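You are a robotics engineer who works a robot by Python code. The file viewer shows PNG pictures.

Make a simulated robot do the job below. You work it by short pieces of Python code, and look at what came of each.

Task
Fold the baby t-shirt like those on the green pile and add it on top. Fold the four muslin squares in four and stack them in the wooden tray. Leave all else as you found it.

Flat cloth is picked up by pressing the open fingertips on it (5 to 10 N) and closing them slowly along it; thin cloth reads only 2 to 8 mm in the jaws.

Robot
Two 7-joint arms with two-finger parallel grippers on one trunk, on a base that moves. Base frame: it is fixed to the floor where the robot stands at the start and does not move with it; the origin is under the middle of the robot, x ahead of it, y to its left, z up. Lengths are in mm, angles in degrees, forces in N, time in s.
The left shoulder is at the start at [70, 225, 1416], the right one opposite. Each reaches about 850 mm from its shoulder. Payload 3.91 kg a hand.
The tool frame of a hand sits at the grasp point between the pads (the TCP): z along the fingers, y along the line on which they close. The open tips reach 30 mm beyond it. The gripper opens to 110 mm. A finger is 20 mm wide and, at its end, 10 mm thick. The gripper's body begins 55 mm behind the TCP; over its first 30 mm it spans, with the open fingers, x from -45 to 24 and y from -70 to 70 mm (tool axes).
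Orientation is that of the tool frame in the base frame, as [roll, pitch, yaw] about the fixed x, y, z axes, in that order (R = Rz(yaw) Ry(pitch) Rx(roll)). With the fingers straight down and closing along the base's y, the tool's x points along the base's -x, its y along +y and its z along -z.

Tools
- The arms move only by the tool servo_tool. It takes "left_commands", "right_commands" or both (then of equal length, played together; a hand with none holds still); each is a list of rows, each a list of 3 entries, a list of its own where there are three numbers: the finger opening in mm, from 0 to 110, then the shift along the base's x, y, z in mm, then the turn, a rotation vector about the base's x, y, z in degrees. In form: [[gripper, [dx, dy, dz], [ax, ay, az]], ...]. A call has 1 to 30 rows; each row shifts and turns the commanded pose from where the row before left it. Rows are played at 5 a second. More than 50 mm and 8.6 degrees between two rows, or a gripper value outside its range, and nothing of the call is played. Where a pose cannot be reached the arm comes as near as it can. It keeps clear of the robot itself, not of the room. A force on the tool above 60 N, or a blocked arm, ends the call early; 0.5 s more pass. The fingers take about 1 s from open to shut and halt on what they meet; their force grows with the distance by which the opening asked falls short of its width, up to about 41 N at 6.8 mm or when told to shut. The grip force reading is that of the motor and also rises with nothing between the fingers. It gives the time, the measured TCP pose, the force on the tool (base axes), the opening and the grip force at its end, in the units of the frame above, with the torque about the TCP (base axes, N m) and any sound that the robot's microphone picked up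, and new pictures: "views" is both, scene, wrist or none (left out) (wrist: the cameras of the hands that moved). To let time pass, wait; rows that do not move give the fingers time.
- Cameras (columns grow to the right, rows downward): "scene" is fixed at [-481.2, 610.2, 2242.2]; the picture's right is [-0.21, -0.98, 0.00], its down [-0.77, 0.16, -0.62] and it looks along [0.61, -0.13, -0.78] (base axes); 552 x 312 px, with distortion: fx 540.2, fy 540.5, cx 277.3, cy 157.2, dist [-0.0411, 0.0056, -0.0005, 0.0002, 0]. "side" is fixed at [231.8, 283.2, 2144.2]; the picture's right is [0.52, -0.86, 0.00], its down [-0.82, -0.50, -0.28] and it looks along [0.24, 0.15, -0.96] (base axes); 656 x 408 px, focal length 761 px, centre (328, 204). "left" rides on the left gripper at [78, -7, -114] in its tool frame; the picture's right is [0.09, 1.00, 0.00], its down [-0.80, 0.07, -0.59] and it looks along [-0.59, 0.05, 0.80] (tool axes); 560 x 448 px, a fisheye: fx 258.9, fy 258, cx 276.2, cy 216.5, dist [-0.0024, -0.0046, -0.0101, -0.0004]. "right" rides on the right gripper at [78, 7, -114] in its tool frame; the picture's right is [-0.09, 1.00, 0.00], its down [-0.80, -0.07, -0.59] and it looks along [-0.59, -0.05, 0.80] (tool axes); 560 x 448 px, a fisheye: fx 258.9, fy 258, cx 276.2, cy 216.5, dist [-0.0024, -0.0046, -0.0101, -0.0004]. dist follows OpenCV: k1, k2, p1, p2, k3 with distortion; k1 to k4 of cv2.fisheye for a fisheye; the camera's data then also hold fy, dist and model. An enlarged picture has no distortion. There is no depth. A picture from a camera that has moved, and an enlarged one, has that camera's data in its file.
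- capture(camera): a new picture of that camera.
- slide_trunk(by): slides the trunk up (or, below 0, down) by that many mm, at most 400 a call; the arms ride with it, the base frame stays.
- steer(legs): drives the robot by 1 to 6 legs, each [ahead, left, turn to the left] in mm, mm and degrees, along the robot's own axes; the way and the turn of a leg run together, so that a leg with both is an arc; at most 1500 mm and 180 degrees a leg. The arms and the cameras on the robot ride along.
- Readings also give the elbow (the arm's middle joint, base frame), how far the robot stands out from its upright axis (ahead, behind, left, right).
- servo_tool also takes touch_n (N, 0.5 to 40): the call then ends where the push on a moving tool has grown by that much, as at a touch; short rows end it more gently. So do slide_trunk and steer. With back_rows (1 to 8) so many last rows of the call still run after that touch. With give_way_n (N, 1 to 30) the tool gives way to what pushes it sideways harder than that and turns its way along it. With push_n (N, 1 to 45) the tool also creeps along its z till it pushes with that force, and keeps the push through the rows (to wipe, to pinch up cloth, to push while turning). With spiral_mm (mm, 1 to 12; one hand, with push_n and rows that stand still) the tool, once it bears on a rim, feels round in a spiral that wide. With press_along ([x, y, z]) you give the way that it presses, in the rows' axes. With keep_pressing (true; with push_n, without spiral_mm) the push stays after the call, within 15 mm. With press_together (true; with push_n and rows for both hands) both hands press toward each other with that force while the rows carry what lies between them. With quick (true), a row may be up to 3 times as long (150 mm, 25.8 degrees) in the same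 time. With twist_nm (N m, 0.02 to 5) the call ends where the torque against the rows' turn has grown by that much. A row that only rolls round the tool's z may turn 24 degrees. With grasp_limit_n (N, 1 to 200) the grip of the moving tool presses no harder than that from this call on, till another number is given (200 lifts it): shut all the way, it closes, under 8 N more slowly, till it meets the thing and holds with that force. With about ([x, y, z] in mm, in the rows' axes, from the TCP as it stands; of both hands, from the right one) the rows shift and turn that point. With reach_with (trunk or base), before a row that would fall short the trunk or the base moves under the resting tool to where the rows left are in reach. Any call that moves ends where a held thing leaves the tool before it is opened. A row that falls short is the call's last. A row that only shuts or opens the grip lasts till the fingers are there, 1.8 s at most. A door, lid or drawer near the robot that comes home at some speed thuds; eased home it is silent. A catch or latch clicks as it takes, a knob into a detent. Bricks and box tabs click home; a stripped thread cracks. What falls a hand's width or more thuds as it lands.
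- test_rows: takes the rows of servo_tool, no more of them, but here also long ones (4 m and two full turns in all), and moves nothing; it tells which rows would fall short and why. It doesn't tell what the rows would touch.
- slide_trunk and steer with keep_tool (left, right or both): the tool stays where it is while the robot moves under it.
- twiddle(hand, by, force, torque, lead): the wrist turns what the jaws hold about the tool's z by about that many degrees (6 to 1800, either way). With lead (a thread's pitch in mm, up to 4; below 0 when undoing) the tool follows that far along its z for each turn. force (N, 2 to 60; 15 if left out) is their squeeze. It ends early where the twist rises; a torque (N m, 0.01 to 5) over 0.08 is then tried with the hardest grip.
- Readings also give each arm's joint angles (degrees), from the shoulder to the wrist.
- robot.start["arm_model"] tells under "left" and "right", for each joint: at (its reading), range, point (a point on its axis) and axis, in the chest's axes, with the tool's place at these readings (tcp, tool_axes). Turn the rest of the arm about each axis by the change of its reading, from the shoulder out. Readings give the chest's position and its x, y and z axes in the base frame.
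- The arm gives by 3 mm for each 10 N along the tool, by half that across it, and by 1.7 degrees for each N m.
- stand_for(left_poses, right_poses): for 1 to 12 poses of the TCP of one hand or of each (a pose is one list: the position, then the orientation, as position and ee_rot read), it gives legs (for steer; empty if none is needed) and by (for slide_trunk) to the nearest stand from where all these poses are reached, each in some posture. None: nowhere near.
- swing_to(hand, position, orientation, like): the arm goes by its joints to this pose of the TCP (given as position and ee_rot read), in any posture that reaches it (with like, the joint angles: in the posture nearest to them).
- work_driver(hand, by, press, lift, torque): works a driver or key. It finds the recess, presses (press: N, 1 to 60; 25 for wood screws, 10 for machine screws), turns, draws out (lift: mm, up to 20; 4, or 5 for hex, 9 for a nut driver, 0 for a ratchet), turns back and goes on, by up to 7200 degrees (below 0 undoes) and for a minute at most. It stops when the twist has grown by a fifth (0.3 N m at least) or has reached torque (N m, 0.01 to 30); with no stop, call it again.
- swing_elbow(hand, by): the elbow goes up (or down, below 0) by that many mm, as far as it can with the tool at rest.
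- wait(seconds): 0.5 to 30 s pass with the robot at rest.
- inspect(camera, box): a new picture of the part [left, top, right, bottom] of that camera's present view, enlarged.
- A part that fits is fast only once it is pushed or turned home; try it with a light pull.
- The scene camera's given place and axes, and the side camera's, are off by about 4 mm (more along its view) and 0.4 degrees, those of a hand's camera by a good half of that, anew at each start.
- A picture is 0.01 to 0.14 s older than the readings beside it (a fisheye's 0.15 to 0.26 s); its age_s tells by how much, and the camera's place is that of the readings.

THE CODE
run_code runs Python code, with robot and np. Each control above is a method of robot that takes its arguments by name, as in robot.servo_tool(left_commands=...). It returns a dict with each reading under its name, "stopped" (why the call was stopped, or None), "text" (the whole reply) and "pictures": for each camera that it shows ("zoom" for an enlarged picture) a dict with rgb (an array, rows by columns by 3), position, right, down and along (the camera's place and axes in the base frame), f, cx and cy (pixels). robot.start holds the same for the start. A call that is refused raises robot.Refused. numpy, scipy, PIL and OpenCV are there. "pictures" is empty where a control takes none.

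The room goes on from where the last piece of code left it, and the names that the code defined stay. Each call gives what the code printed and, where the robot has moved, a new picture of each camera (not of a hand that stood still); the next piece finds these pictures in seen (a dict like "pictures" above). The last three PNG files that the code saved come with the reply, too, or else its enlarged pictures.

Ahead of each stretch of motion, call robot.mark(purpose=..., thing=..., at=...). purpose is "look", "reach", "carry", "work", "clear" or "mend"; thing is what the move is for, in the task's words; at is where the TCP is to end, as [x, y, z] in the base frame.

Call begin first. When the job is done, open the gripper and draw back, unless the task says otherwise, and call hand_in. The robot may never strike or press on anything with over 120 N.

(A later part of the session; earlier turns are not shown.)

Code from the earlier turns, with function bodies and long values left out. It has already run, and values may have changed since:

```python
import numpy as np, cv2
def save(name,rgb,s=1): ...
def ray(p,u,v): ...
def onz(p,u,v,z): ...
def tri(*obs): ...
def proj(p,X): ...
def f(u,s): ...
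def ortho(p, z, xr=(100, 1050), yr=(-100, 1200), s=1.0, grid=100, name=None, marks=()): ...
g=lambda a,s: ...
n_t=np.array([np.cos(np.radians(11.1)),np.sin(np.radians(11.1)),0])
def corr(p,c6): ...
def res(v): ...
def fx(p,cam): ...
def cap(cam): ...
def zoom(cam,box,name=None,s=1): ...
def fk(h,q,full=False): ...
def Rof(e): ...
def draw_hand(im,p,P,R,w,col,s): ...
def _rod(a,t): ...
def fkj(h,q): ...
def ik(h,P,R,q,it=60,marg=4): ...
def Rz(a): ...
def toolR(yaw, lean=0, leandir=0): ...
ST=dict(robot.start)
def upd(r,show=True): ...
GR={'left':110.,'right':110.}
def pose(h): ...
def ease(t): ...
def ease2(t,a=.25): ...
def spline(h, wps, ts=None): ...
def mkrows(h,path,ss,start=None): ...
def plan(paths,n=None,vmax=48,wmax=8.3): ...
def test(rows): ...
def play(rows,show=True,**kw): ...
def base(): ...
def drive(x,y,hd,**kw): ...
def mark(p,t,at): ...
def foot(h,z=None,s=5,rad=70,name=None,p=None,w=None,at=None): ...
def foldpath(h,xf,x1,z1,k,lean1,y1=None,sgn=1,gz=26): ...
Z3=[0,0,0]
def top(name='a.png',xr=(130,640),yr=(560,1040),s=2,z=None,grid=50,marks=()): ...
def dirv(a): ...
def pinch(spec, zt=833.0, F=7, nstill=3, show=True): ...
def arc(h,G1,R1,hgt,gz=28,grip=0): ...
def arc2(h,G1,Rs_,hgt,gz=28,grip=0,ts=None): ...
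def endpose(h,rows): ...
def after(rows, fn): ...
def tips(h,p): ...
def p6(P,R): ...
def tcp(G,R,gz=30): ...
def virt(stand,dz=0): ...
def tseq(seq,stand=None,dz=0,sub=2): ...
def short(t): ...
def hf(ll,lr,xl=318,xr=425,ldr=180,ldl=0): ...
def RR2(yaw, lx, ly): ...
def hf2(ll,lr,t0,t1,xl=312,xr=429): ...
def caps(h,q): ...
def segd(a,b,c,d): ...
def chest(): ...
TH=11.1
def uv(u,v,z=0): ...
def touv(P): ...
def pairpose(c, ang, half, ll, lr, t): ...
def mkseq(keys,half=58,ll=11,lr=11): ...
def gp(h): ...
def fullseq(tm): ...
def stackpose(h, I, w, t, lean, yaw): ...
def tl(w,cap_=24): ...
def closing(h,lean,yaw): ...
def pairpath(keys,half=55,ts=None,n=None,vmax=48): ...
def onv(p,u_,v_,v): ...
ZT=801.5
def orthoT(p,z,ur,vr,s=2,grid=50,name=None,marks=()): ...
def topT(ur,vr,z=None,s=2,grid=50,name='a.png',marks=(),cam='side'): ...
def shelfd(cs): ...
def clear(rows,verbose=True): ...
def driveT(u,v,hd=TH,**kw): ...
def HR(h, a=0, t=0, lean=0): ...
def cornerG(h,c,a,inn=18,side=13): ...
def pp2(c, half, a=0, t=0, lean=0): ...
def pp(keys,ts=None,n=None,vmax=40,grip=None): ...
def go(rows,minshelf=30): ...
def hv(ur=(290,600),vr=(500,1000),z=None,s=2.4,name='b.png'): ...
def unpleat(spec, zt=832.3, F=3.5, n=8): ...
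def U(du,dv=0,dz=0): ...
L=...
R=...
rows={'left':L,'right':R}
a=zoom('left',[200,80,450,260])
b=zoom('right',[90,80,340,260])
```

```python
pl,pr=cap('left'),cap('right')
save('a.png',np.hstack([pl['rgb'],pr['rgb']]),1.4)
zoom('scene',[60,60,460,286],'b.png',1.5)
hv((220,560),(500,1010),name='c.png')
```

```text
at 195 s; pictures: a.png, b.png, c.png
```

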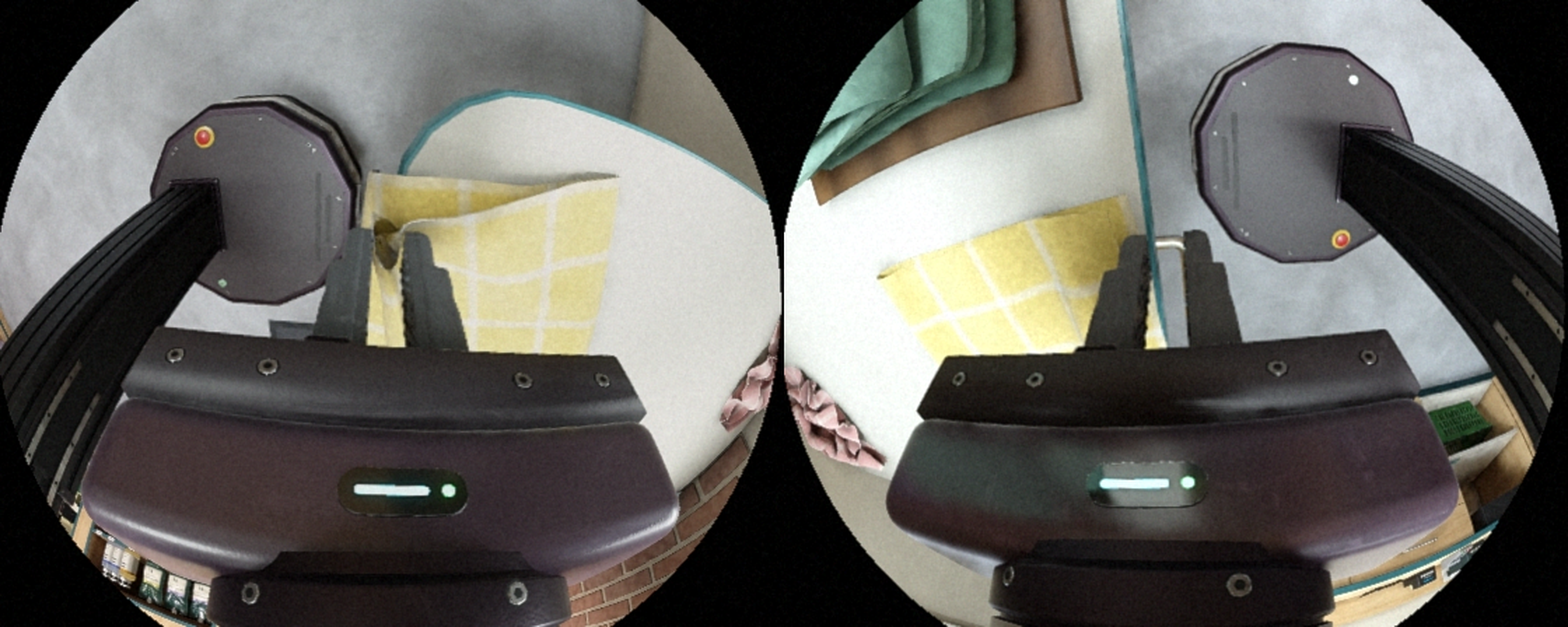

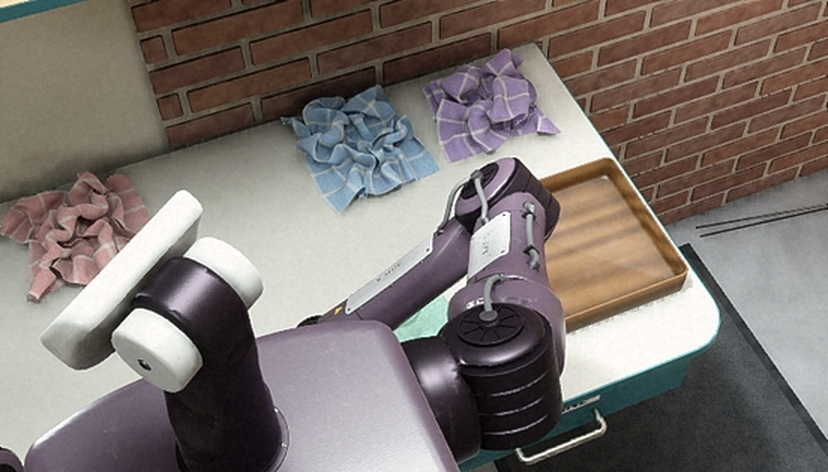

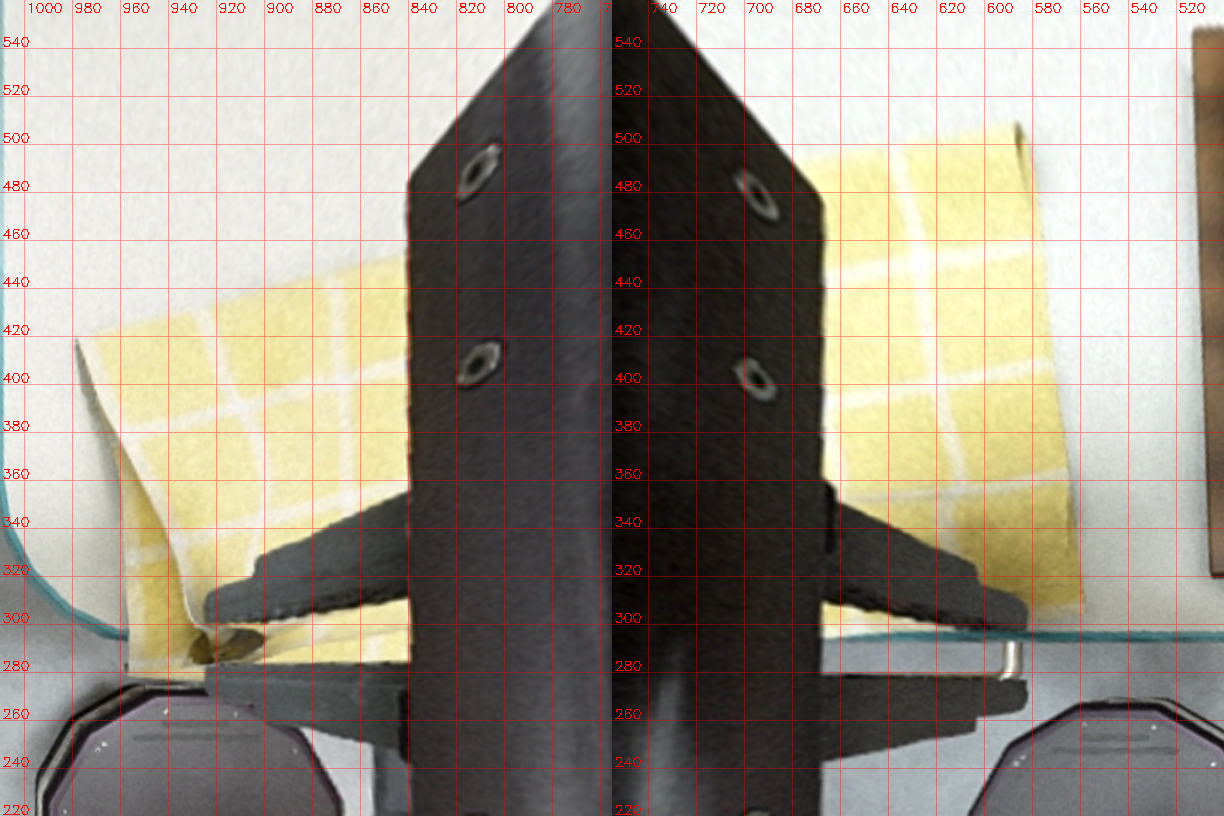

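```python
print(base(),ST['left_joint angles'],ST['right_joint angles'],{k:v for k,v in ST.items() if 'trunk' in k})
print([ (j['range']) for j in robot.start['arm_model']['left']['joints']] if 'joints' in robot.start['arm_model']['left'] else robot.start['arm_model']['left'].keys())
def seqpp(keys): 
    ps=[pp2(*k) for k in keys];return {h:[p[h] for p in ps] for h in('left','right')}
for a in(-78,-90):
  for st in [(-11,689),(-11,760),(40,760)]:
    s=uv(*st);s=(s[0],s[1],TH)
    print(a,st,short(tseq(seqpp([((350,760,880),130,a/2),((370,760,860),80,a),((370,760,801),80,a),((440,760,801),80,a),((440,760,1000),80,a),((400,740,1090),80,a/2),((380,st[1],1100),80,0)]),stand=s)))
pe=pose('left')
Rl=HR('left',-78);Rr_=HR('right',-78)
r0={'left':[[22,U(-2,0,0),Z3],[36,U(-4,0,0),Z3],[50,U(-4,0,2),Z3],[50,U(-2,0,8),Z3],[50,U(0,0,20),Z3]],'right':[[GR['right'],Z3,Z3]]*5}
rows=after(r0,lambda:plan({'left':spline('left',[(tcp(uv(340,900,905),HR('left',-20)),HR('left',-20),50),(tcp(uv(445,777,870),Rl),Rl,50)]),'right':spline('right',[(tcp(uv(270,640,880),HR('right',-30)),HR('right',-30),30),(tcp(uv(280,742,880),Rr_),Rr_,50)])}))
clear(rows);test(rows)
```

```text
[-143.4  674.2   11.3] [67.5, 51.0, -124.7, 104.5, -40.9, -25.2, 46.7] [65.8, 28.3, -122.5, 100.9, -49.4, -28.9, 68.6] {'trunk travel left (down, up)': [-916.0, 24.0]}
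dict_keys(['at', 'range', 'point', 'axis', 'slides', 'tcp', 'tool_axes'])
-78 (-11, 689) every row is in reach
-78 (-11, 760) every row is in reach
-78 (40, 760) every row is in reach
-90 (-11, 689) every row is in reach
-90 (-11, 760) every row is in reach
-90 (40, 760) right hand: row 11, 12, 13, 14 (row 11: the arm would meet the robot's body; short by 30.0 mm and 12.0 degrees
arms (4, 18, 'j5', 'j5') shelf 262 lowest link 1010 ik err 0.002
18 rows: every row is in reach
at 195 s; pictures: scene, side
```

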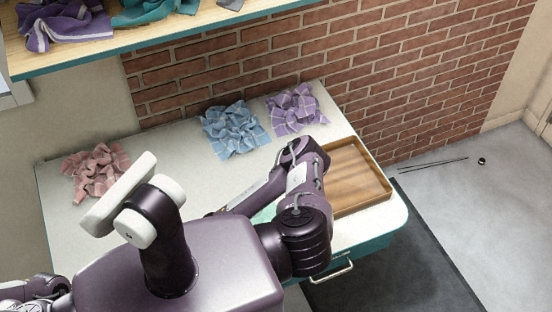

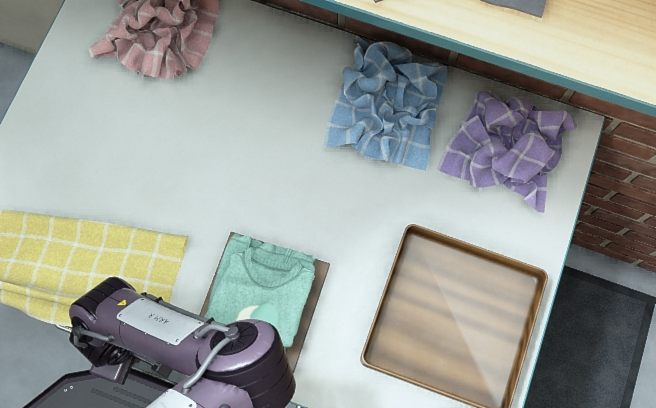

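```python
Rl=HR('left',-78,0,4);Rr_=HR('right',-70,0,6)
r0={'left':[[22,U(-2,0,0),Z3],[36,U(-4,0,0),Z3],[50,U(-4,0,2),Z3],[50,U(-2,0,8),Z3],[50,U(0,0,20),Z3]],'right':[[GR['right'],Z3,Z3]]*5}
rows=after(r0,lambda:plan({'left':spline('left',[(tcp(uv(340,900,905),HR('left',-20)),HR('left',-20),50),(tcp(uv(445,777,870),Rl),Rl,50)]),'right':spline('right',[(tcp(uv(280,630,875),HR('right',-30)),HR('right',-30),30),(tcp(uv(285,700,880),Rr_),Rr_,50)])}))
mark('reach','yellow muslin square',tcp(uv(445,777,870),Rl))
go(rows)
pl,pr=cap('left'),cap('right')
save('a.png',np.hstack([pl['rgb'],pr['rgb']]),1.4)
save('b.png',np.hstack([orthoT(pl,ZT+2,(200,560),(520,1020),1.6,20),orthoT(pr,ZT+2,(200,560),(520,1020),1.6,20)]))
```

```text
arms (57, 18, 'j5', 'j5') shelf 254 lowest link 1010 ik err 0.002
18 rows: every row is in reach
t=199.0 stop=None
 l p=[289.6, 848.2, 899.6] rot=[179.8, 4.0, 23.3] F=[0.0, 1.0, 1.3] w=49.9 gf=0.0 q=[78.4, 13.0, -126.2, 72.8, -50.5, 3.4, -14.4] el=[150.0, 1013.0, 1350.0]
 r p=[142.0, 739.8, 909.9] rot=[-179.9, 6.1, -148.7] F=[-0.5, -1.2, 0.3] w=50.6 gf=0.0 q=[54.0, 14.8, -102.6, 96.7, -67.3, -42.4, 146.8] el=[207.0, 454.0, 1244.0]
 | left joints allow a turn about the tool's z of: [170.0, -360.0] / right joints allow a turn about the tool's z of: [220.0, -350.0]
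at 199 s; pictures: scene, right, left, side, a.png, b.png
```

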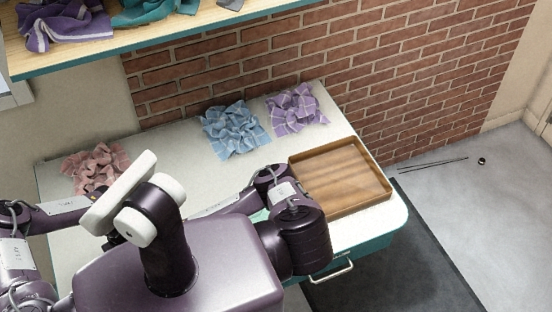

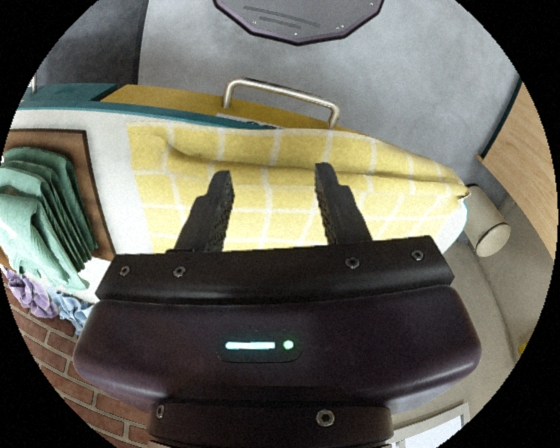

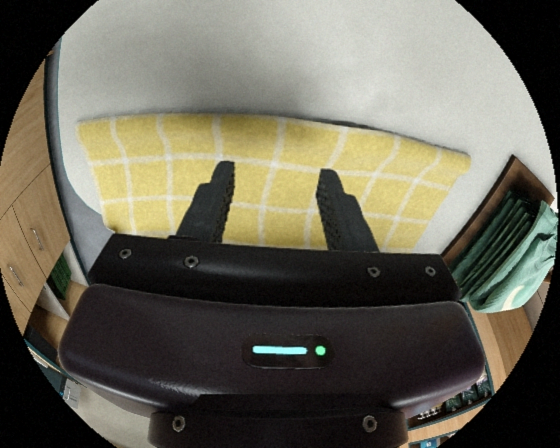

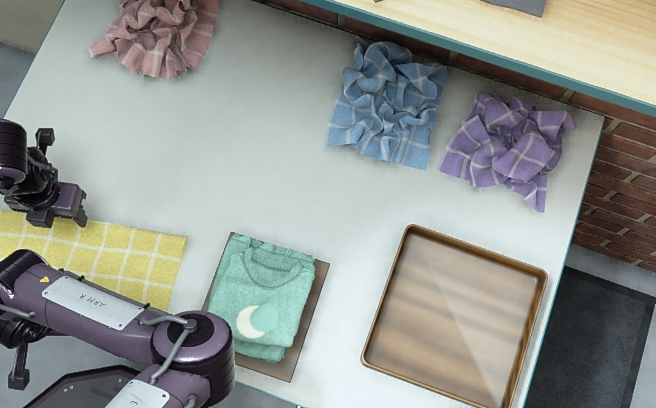

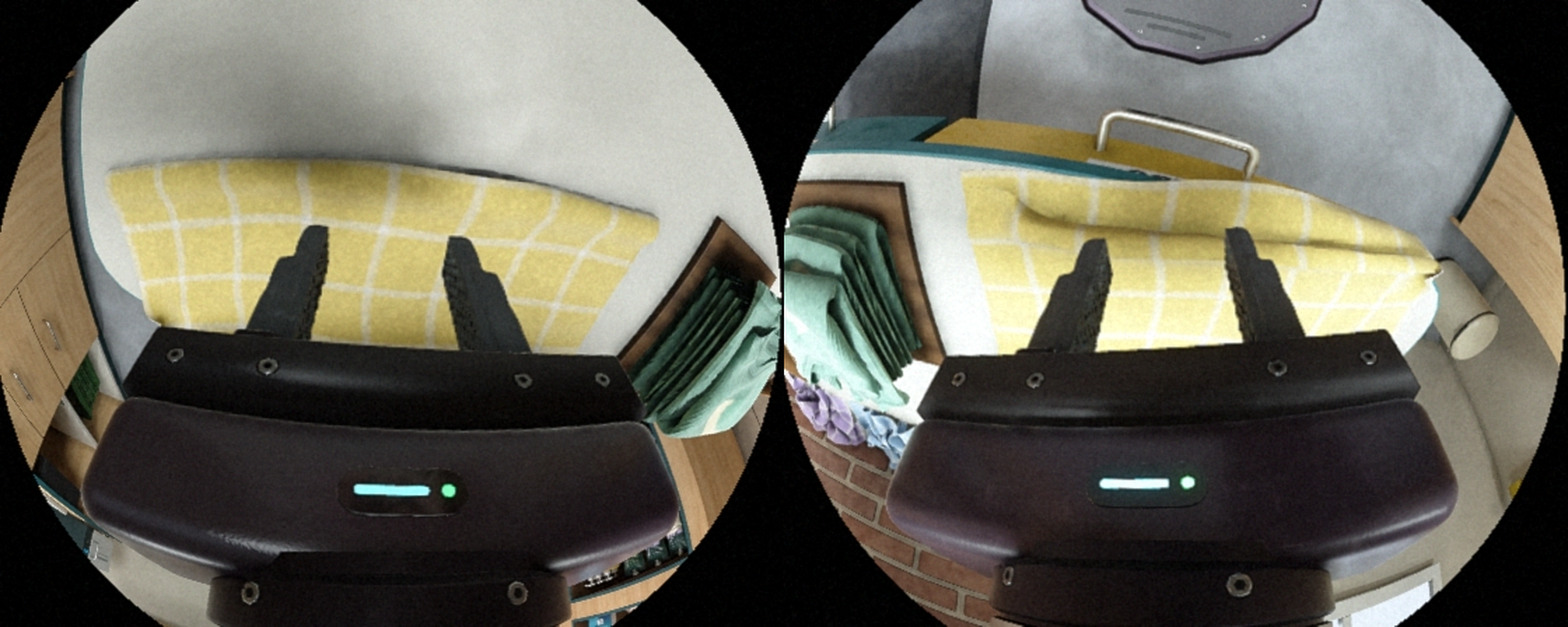

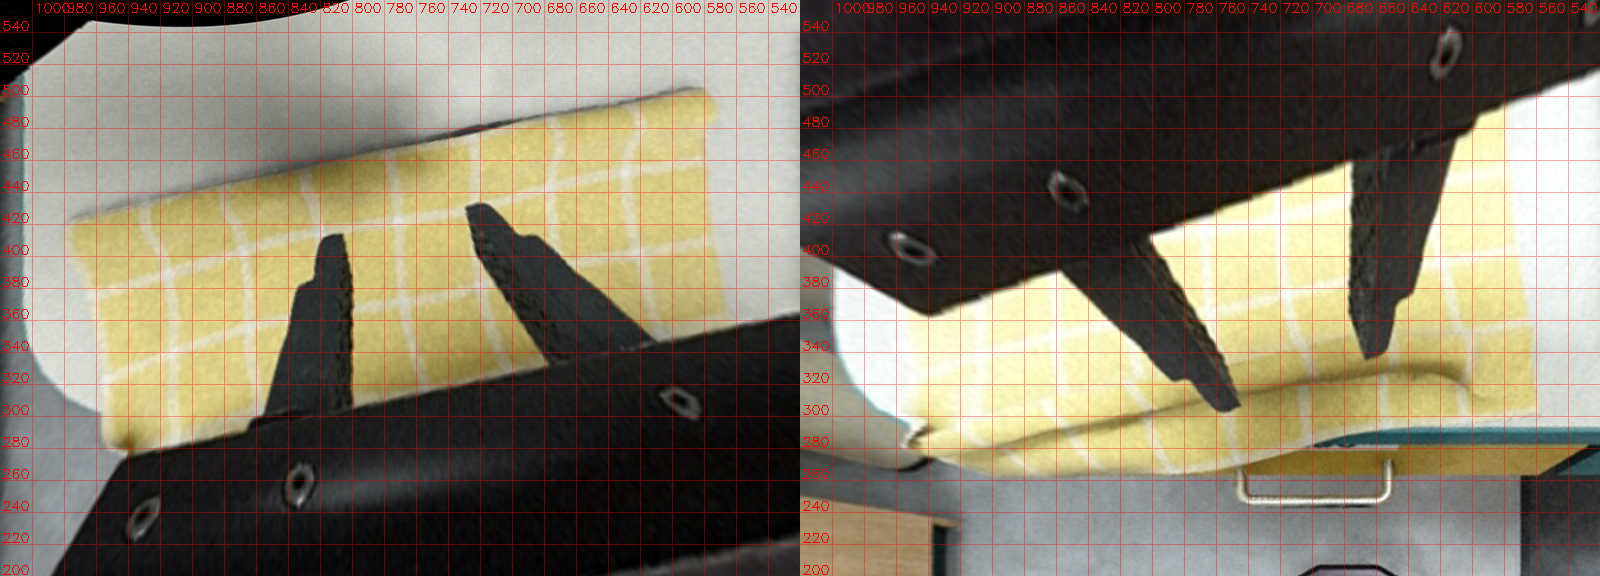

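```python
zoom('right',[110,90,300,230],'a.png',1.2)
zoom('right',[290,100,490,240],'b.png',1.2)
zoom('left',[50,100,250,260],'c.png',1.2)
```

```text
at 199 s; pictures: a.png, b.png, c.png
```

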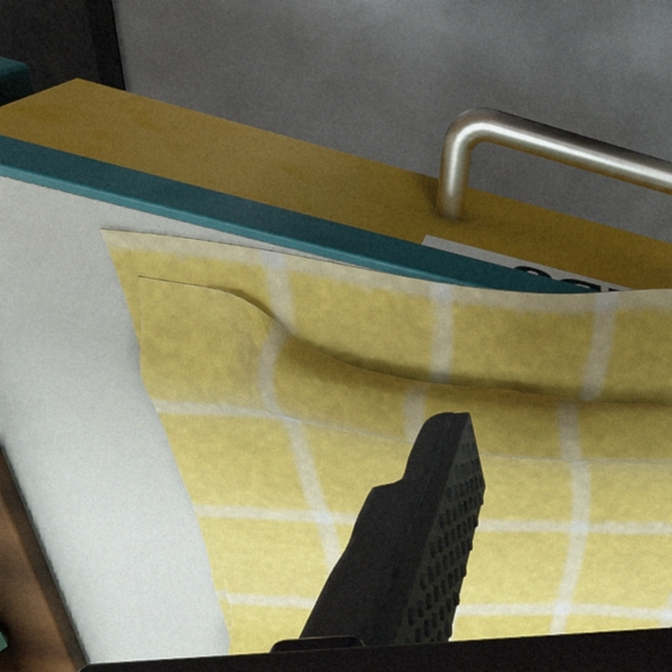

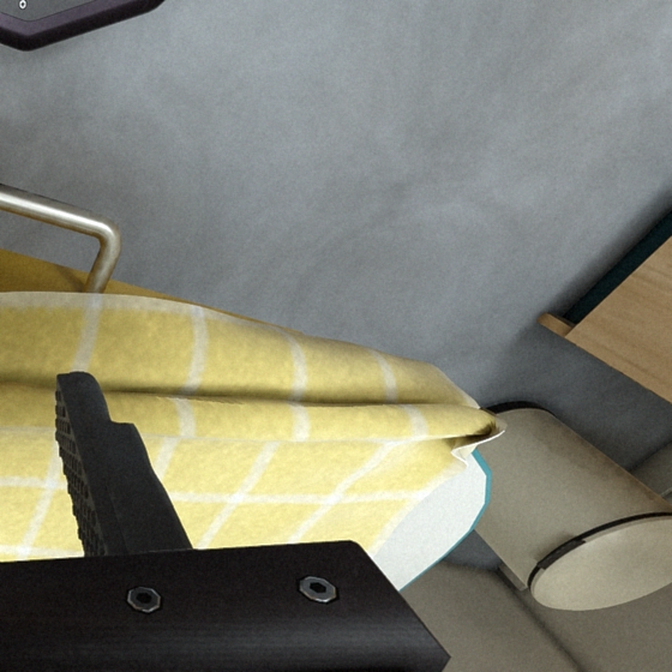

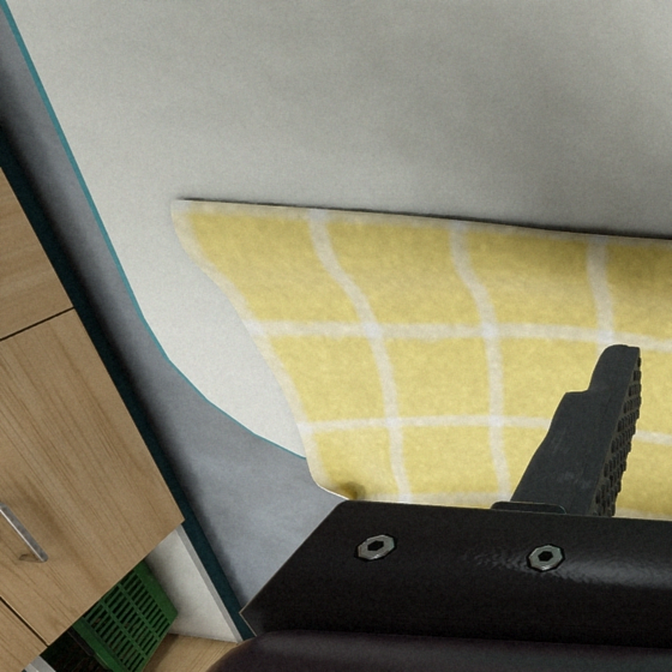

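```python
Rl=HR('left',-78.5,0,2);Rr_=HR('right',-50,0,8)
Pl=tcp(uv(443,773.5,805),Rl)
rows=plan({'left':spline('left',[(Pl,Rl,50)]),'right':spline('right',[(tcp(uv(275,600,880),Rr_),Rr_,50)])},vmax=25)
n=12
drag={'left':[[50,Z3,Z3]]*3+[[50,U(-85*w,-3*w),[0,0,-11.5*w]] for w in np.diff(np.r_[0,ease2(np.arange(1,n+1)/n)])]}
allr=after(rows,lambda:drag);clear(allr);ok=test(allr)
if ok:
    mark('mend','yellow muslin square',Pl);play(rows,show=False)
    mark('mend','yellow muslin square',Pl+uv(-85,-3,-3));play({'left':[[float(r[0]),r[1],[float(x) for x in r[2]]] for r in drag['left']]},push_n=4.5)
    pl,pr=cap('left'),cap('right')
    save('a.png',np.hstack([pl['rgb'],pr['rgb']]),1.4)
```

```text
arms (63, 1, 'j5', 'j5') shelf 261 lowest link 977 ik err 0.001
21 rows: every row is in reach
t=204.7 stop=None
 l p=[203.9, 824.7, 831.7] rot=[180.0, 1.7, 11.0] F=[3.4, 0.7, 4.1] w=49.9 gf=0.1 q=[69.2, 13.2, -129.5, 79.2, -43.9, -11.1, -21.9] el=[134.0, 1012.0, 1303.0]
 r p=[152.7, 639.0, 909.4] rot=[179.9, 7.8, -129.2] F=[-2.1, -1.0, -0.3] w=50.6 gf=0.1 q=[60.6, 36.1, -113.0, 111.8, -49.9, -40.1, 115.0] el=[208.0, 348.0, 1289.0]
 | left joints allow a turn about the tool's z of: [160.0, -360.0]
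at 205 s; pictures: scene, right, left, side, a.png
```

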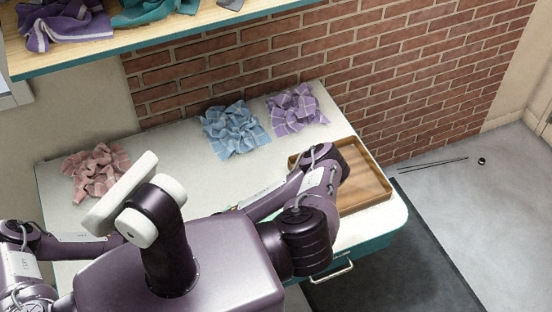

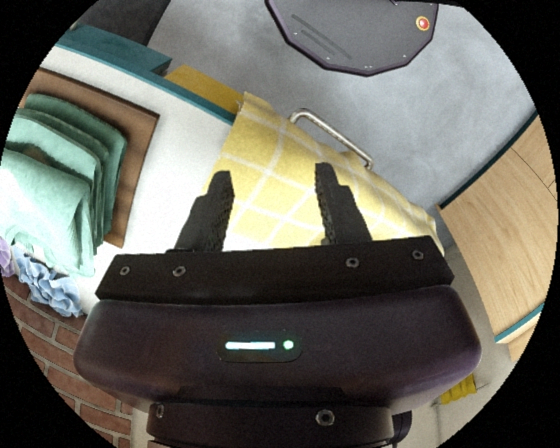

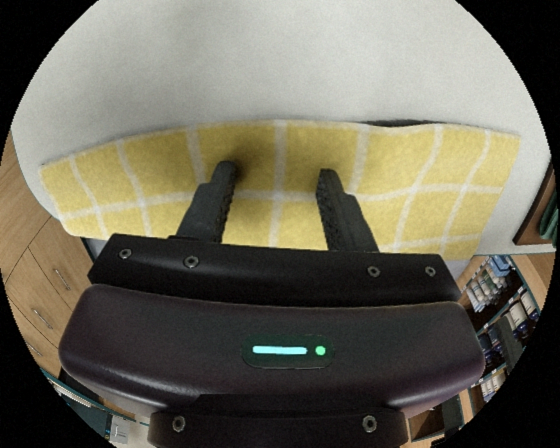

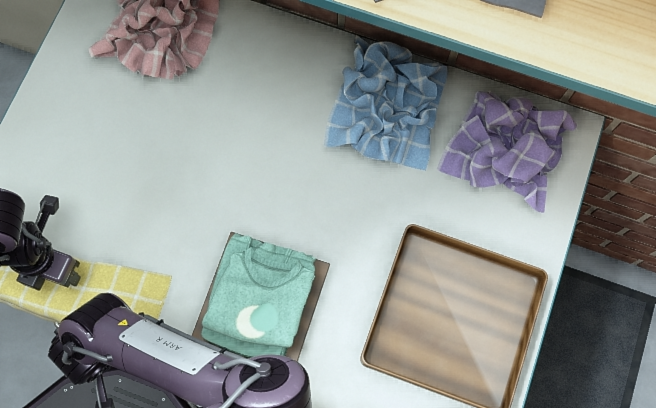

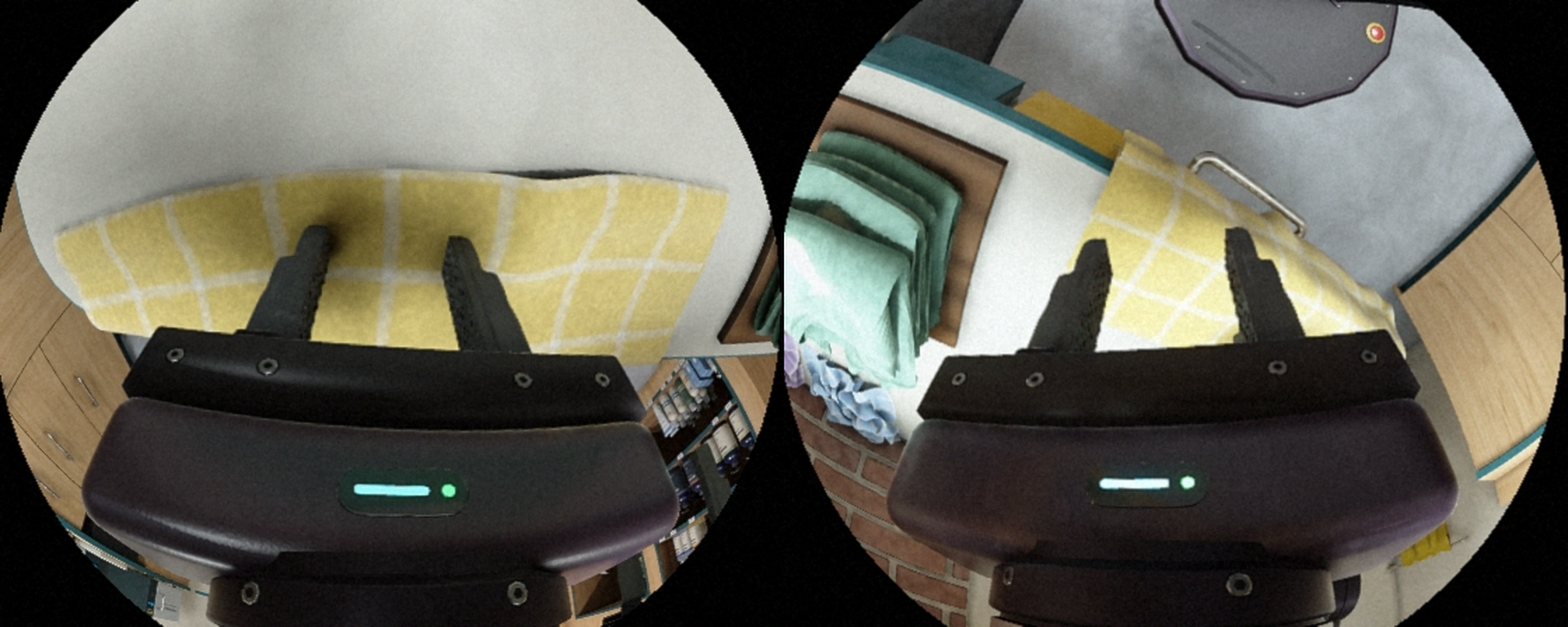

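```python
zoom('right',[220,70,380,200],'a.png',1.3)
zoom('right',[330,140,470,270],'b.png',1.2)
save('c.png',np.hstack([orthoT(pl,ZT+2,(240,440),(540,1020),2.2,20),foot('left',s=440/140)]))
```

```text
at 206 s; pictures: a.png, b.png, c.png
```

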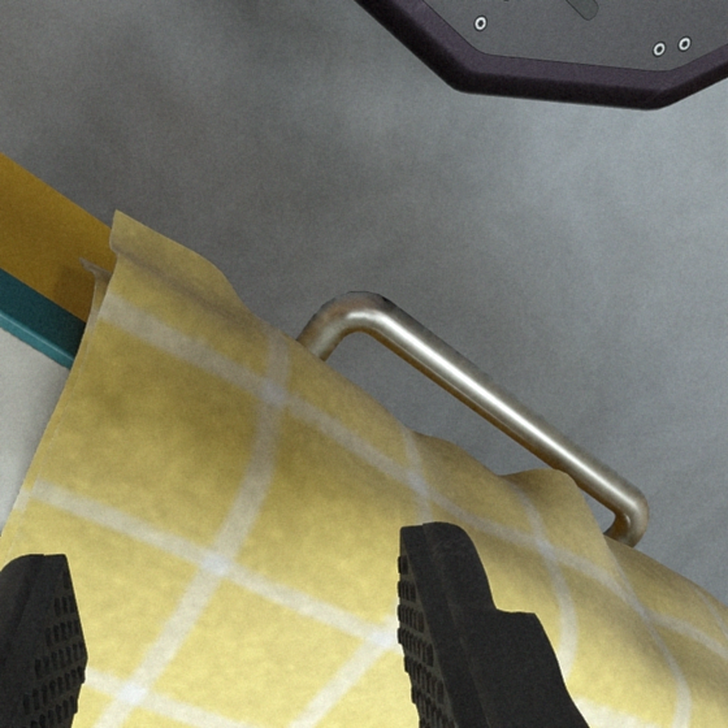

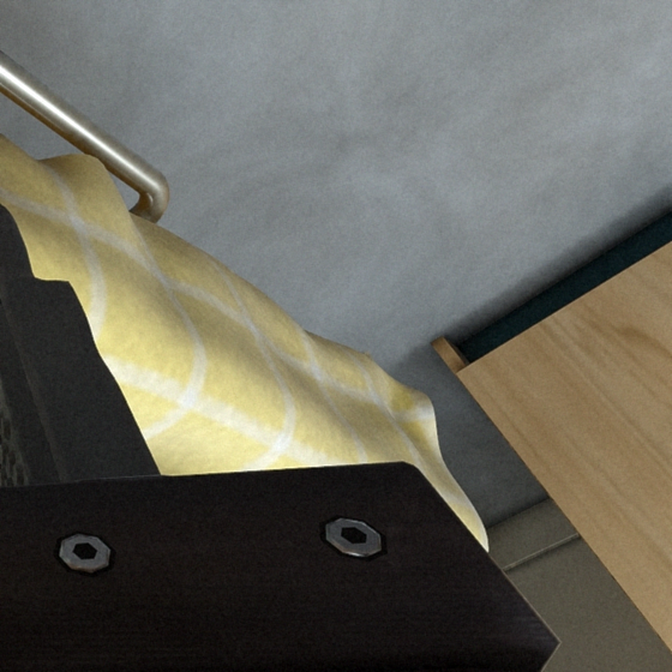

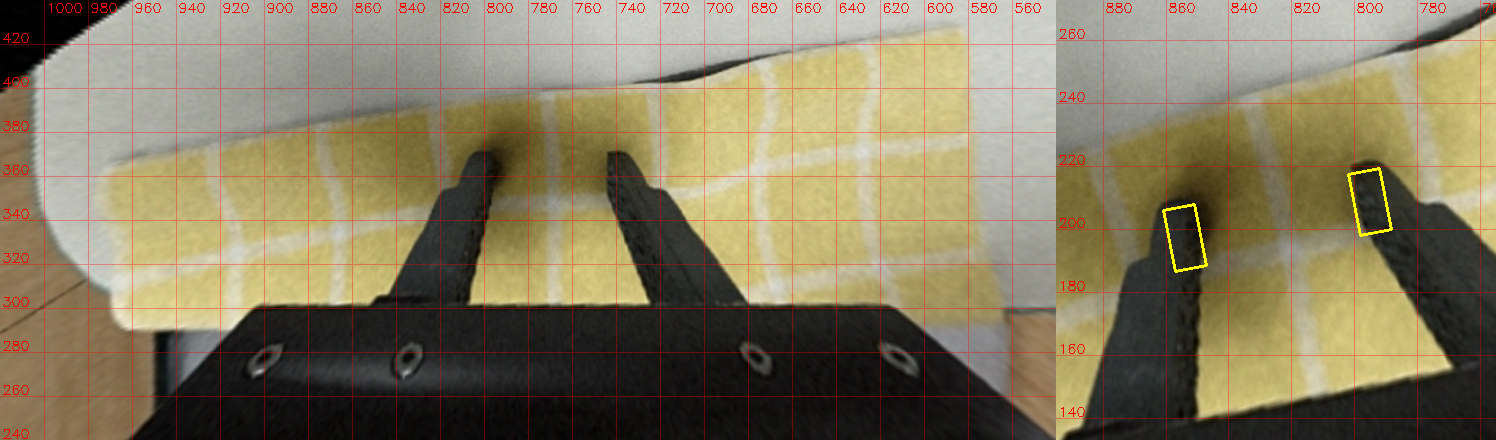

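```python
n=14
drag={'left':[[50.,U(150*w,-2*w),[0.,0.,0.]] for w in np.diff(np.r_[0,ease2(np.arange(1,n+1)/n)])]}
clear(drag)
if test(drag):
    mark('mend','yellow muslin square',pose('left')[0]+uv(150,-2,0));play(drag,push_n=4.5)
    pl,pr=cap('left'),cap('right')
    save('a.png',np.hstack([pl['rgb'],pr['rgb']]),1.4)
    save('b.png',np.hstack([orthoT(pl,ZT+2,(260,620),(520,1020),1.6,20),orthoT(pr,ZT+2,(260,620),(520,1020),1.6,20)]))
```

```text
arms (83, 1, 'body', 'body') shelf 285 lowest link 973 ik err 0.002
14 rows: every row is in reach
t=208.6 stop=None
 l p=[352.2, 851.5, 831.5] rot=[180.0, 1.9, 11.1] F=[-2.2, 0.7, 4.9] w=49.9 gf=0.0 q=[65.1, -3.6, -131.1, 34.1, -47.3, 15.4, -37.5] el=[145.0, 925.0, 1283.0]
 r p=[152.7, 638.7, 909.5] rot=[179.8, 7.9, -129.2] F=[-0.9, -0.3, 0.0] w=50.6 gf=0.1 q=[60.6, 36.1, -113.0, 111.8, -49.9, -40.2, 115.0] el=[208.0, 348.0, 1289.0]
 | left joints allow a turn about the tool's z of: [140.0, -340.0]
at 209 s; pictures: scene, left, side, a.png, b.png
```

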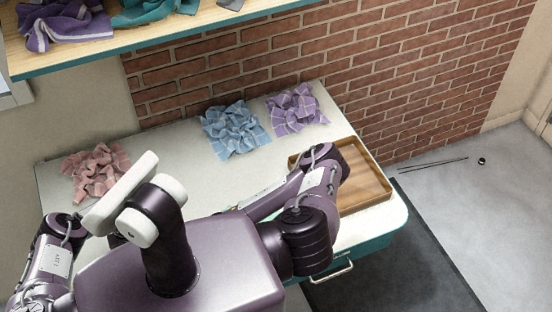

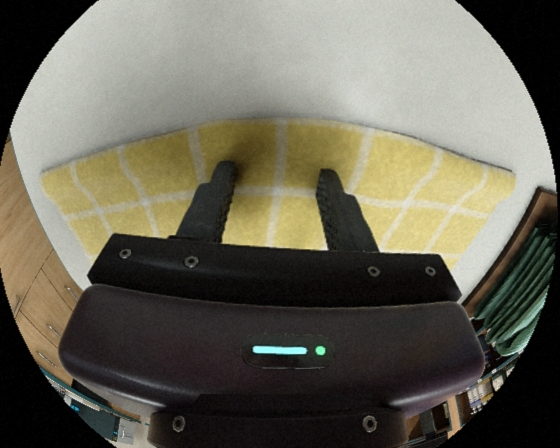

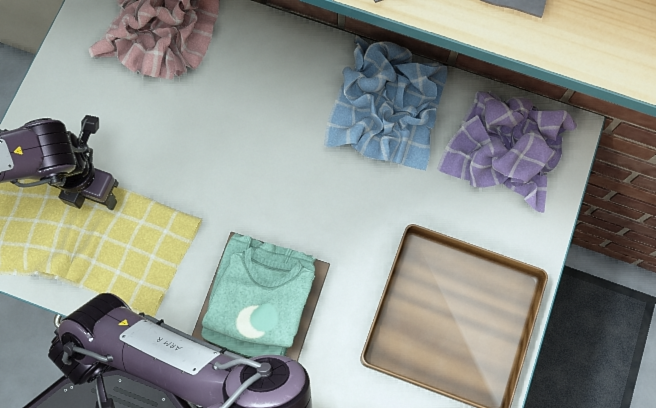

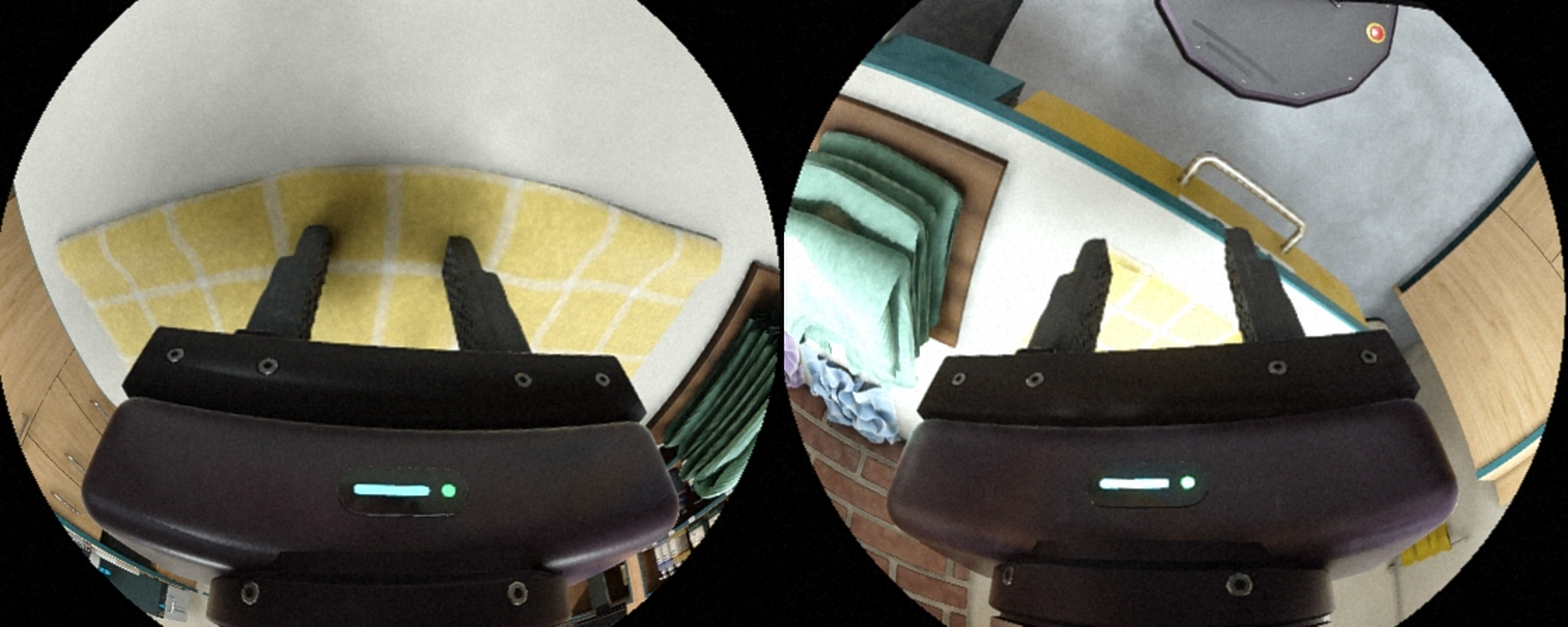

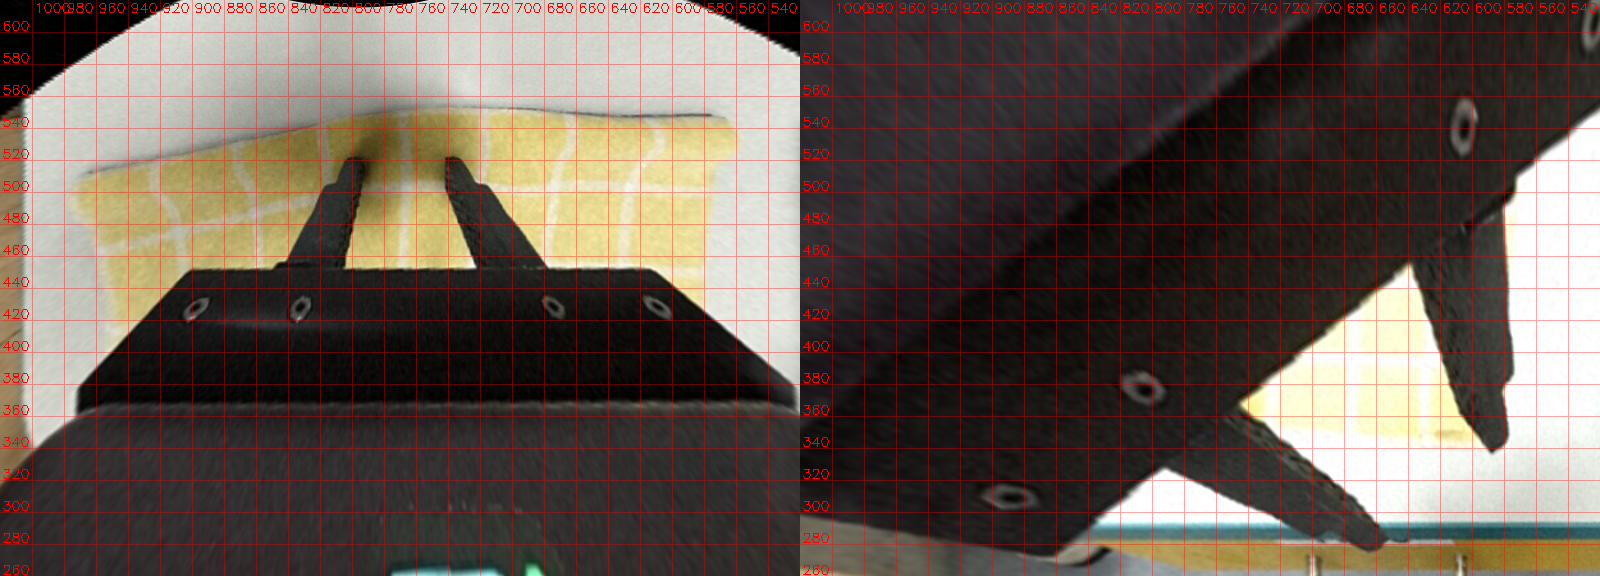

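```python
p,im=topT((290,590),(540,1000),ZT+3,3,20,'a.png')
```

```text
at 209 s; pictures: a.png
```

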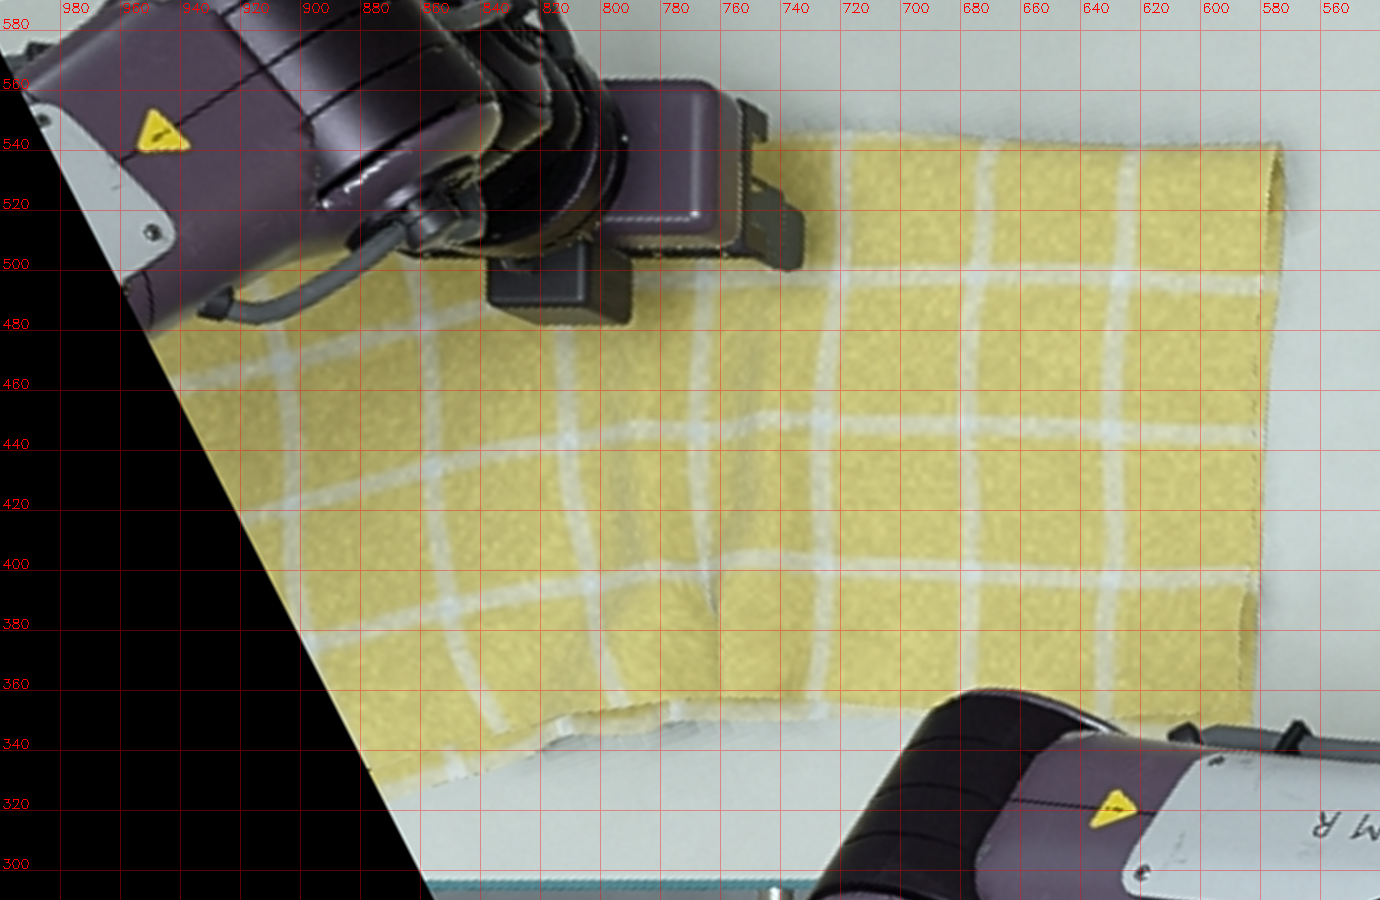

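```python
drag={'left':[[50.,U(-21*w,0),[0.,0.,3*w]] for w in(.2,.3,.3,.2)]}
mark('mend','yellow muslin square',pose('left')[0]+uv(-21,0,0));play(drag,push_n=4.5)
p,im=topT((290,590),(540,1000),ZT+3,3,20,'a.png')
pl=cap('left');orthoT(pl,ZT+3,(400,600),(540,1000),3,20,'b.png');
```

```text
t=209.8 stop=None
 l p=[332.1, 847.6, 831.6] rot=[179.9, 1.7, 13.7] F=[2.9, 1.0, 4.3] w=49.9 gf=0.0 q=[66.6, 1.2, -127.8, 44.4, -47.3, 8.7, -33.2] el=[145.0, 950.0, 1290.0]
 r p=[152.7, 638.8, 909.4] rot=[179.8, 7.8, -129.2] F=[-1.2, -0.3, 0.1] w=50.6 gf=0.0 q=[60.6, 36.2, -113.0, 111.9, -49.9, -40.2, 115.0] el=[208.0, 348.0, 1289.0]
 | left joints allow a turn about the tool's z of: [150.0, -330.0]
at 210 s; pictures: scene, left, side, a.png, b.png
```

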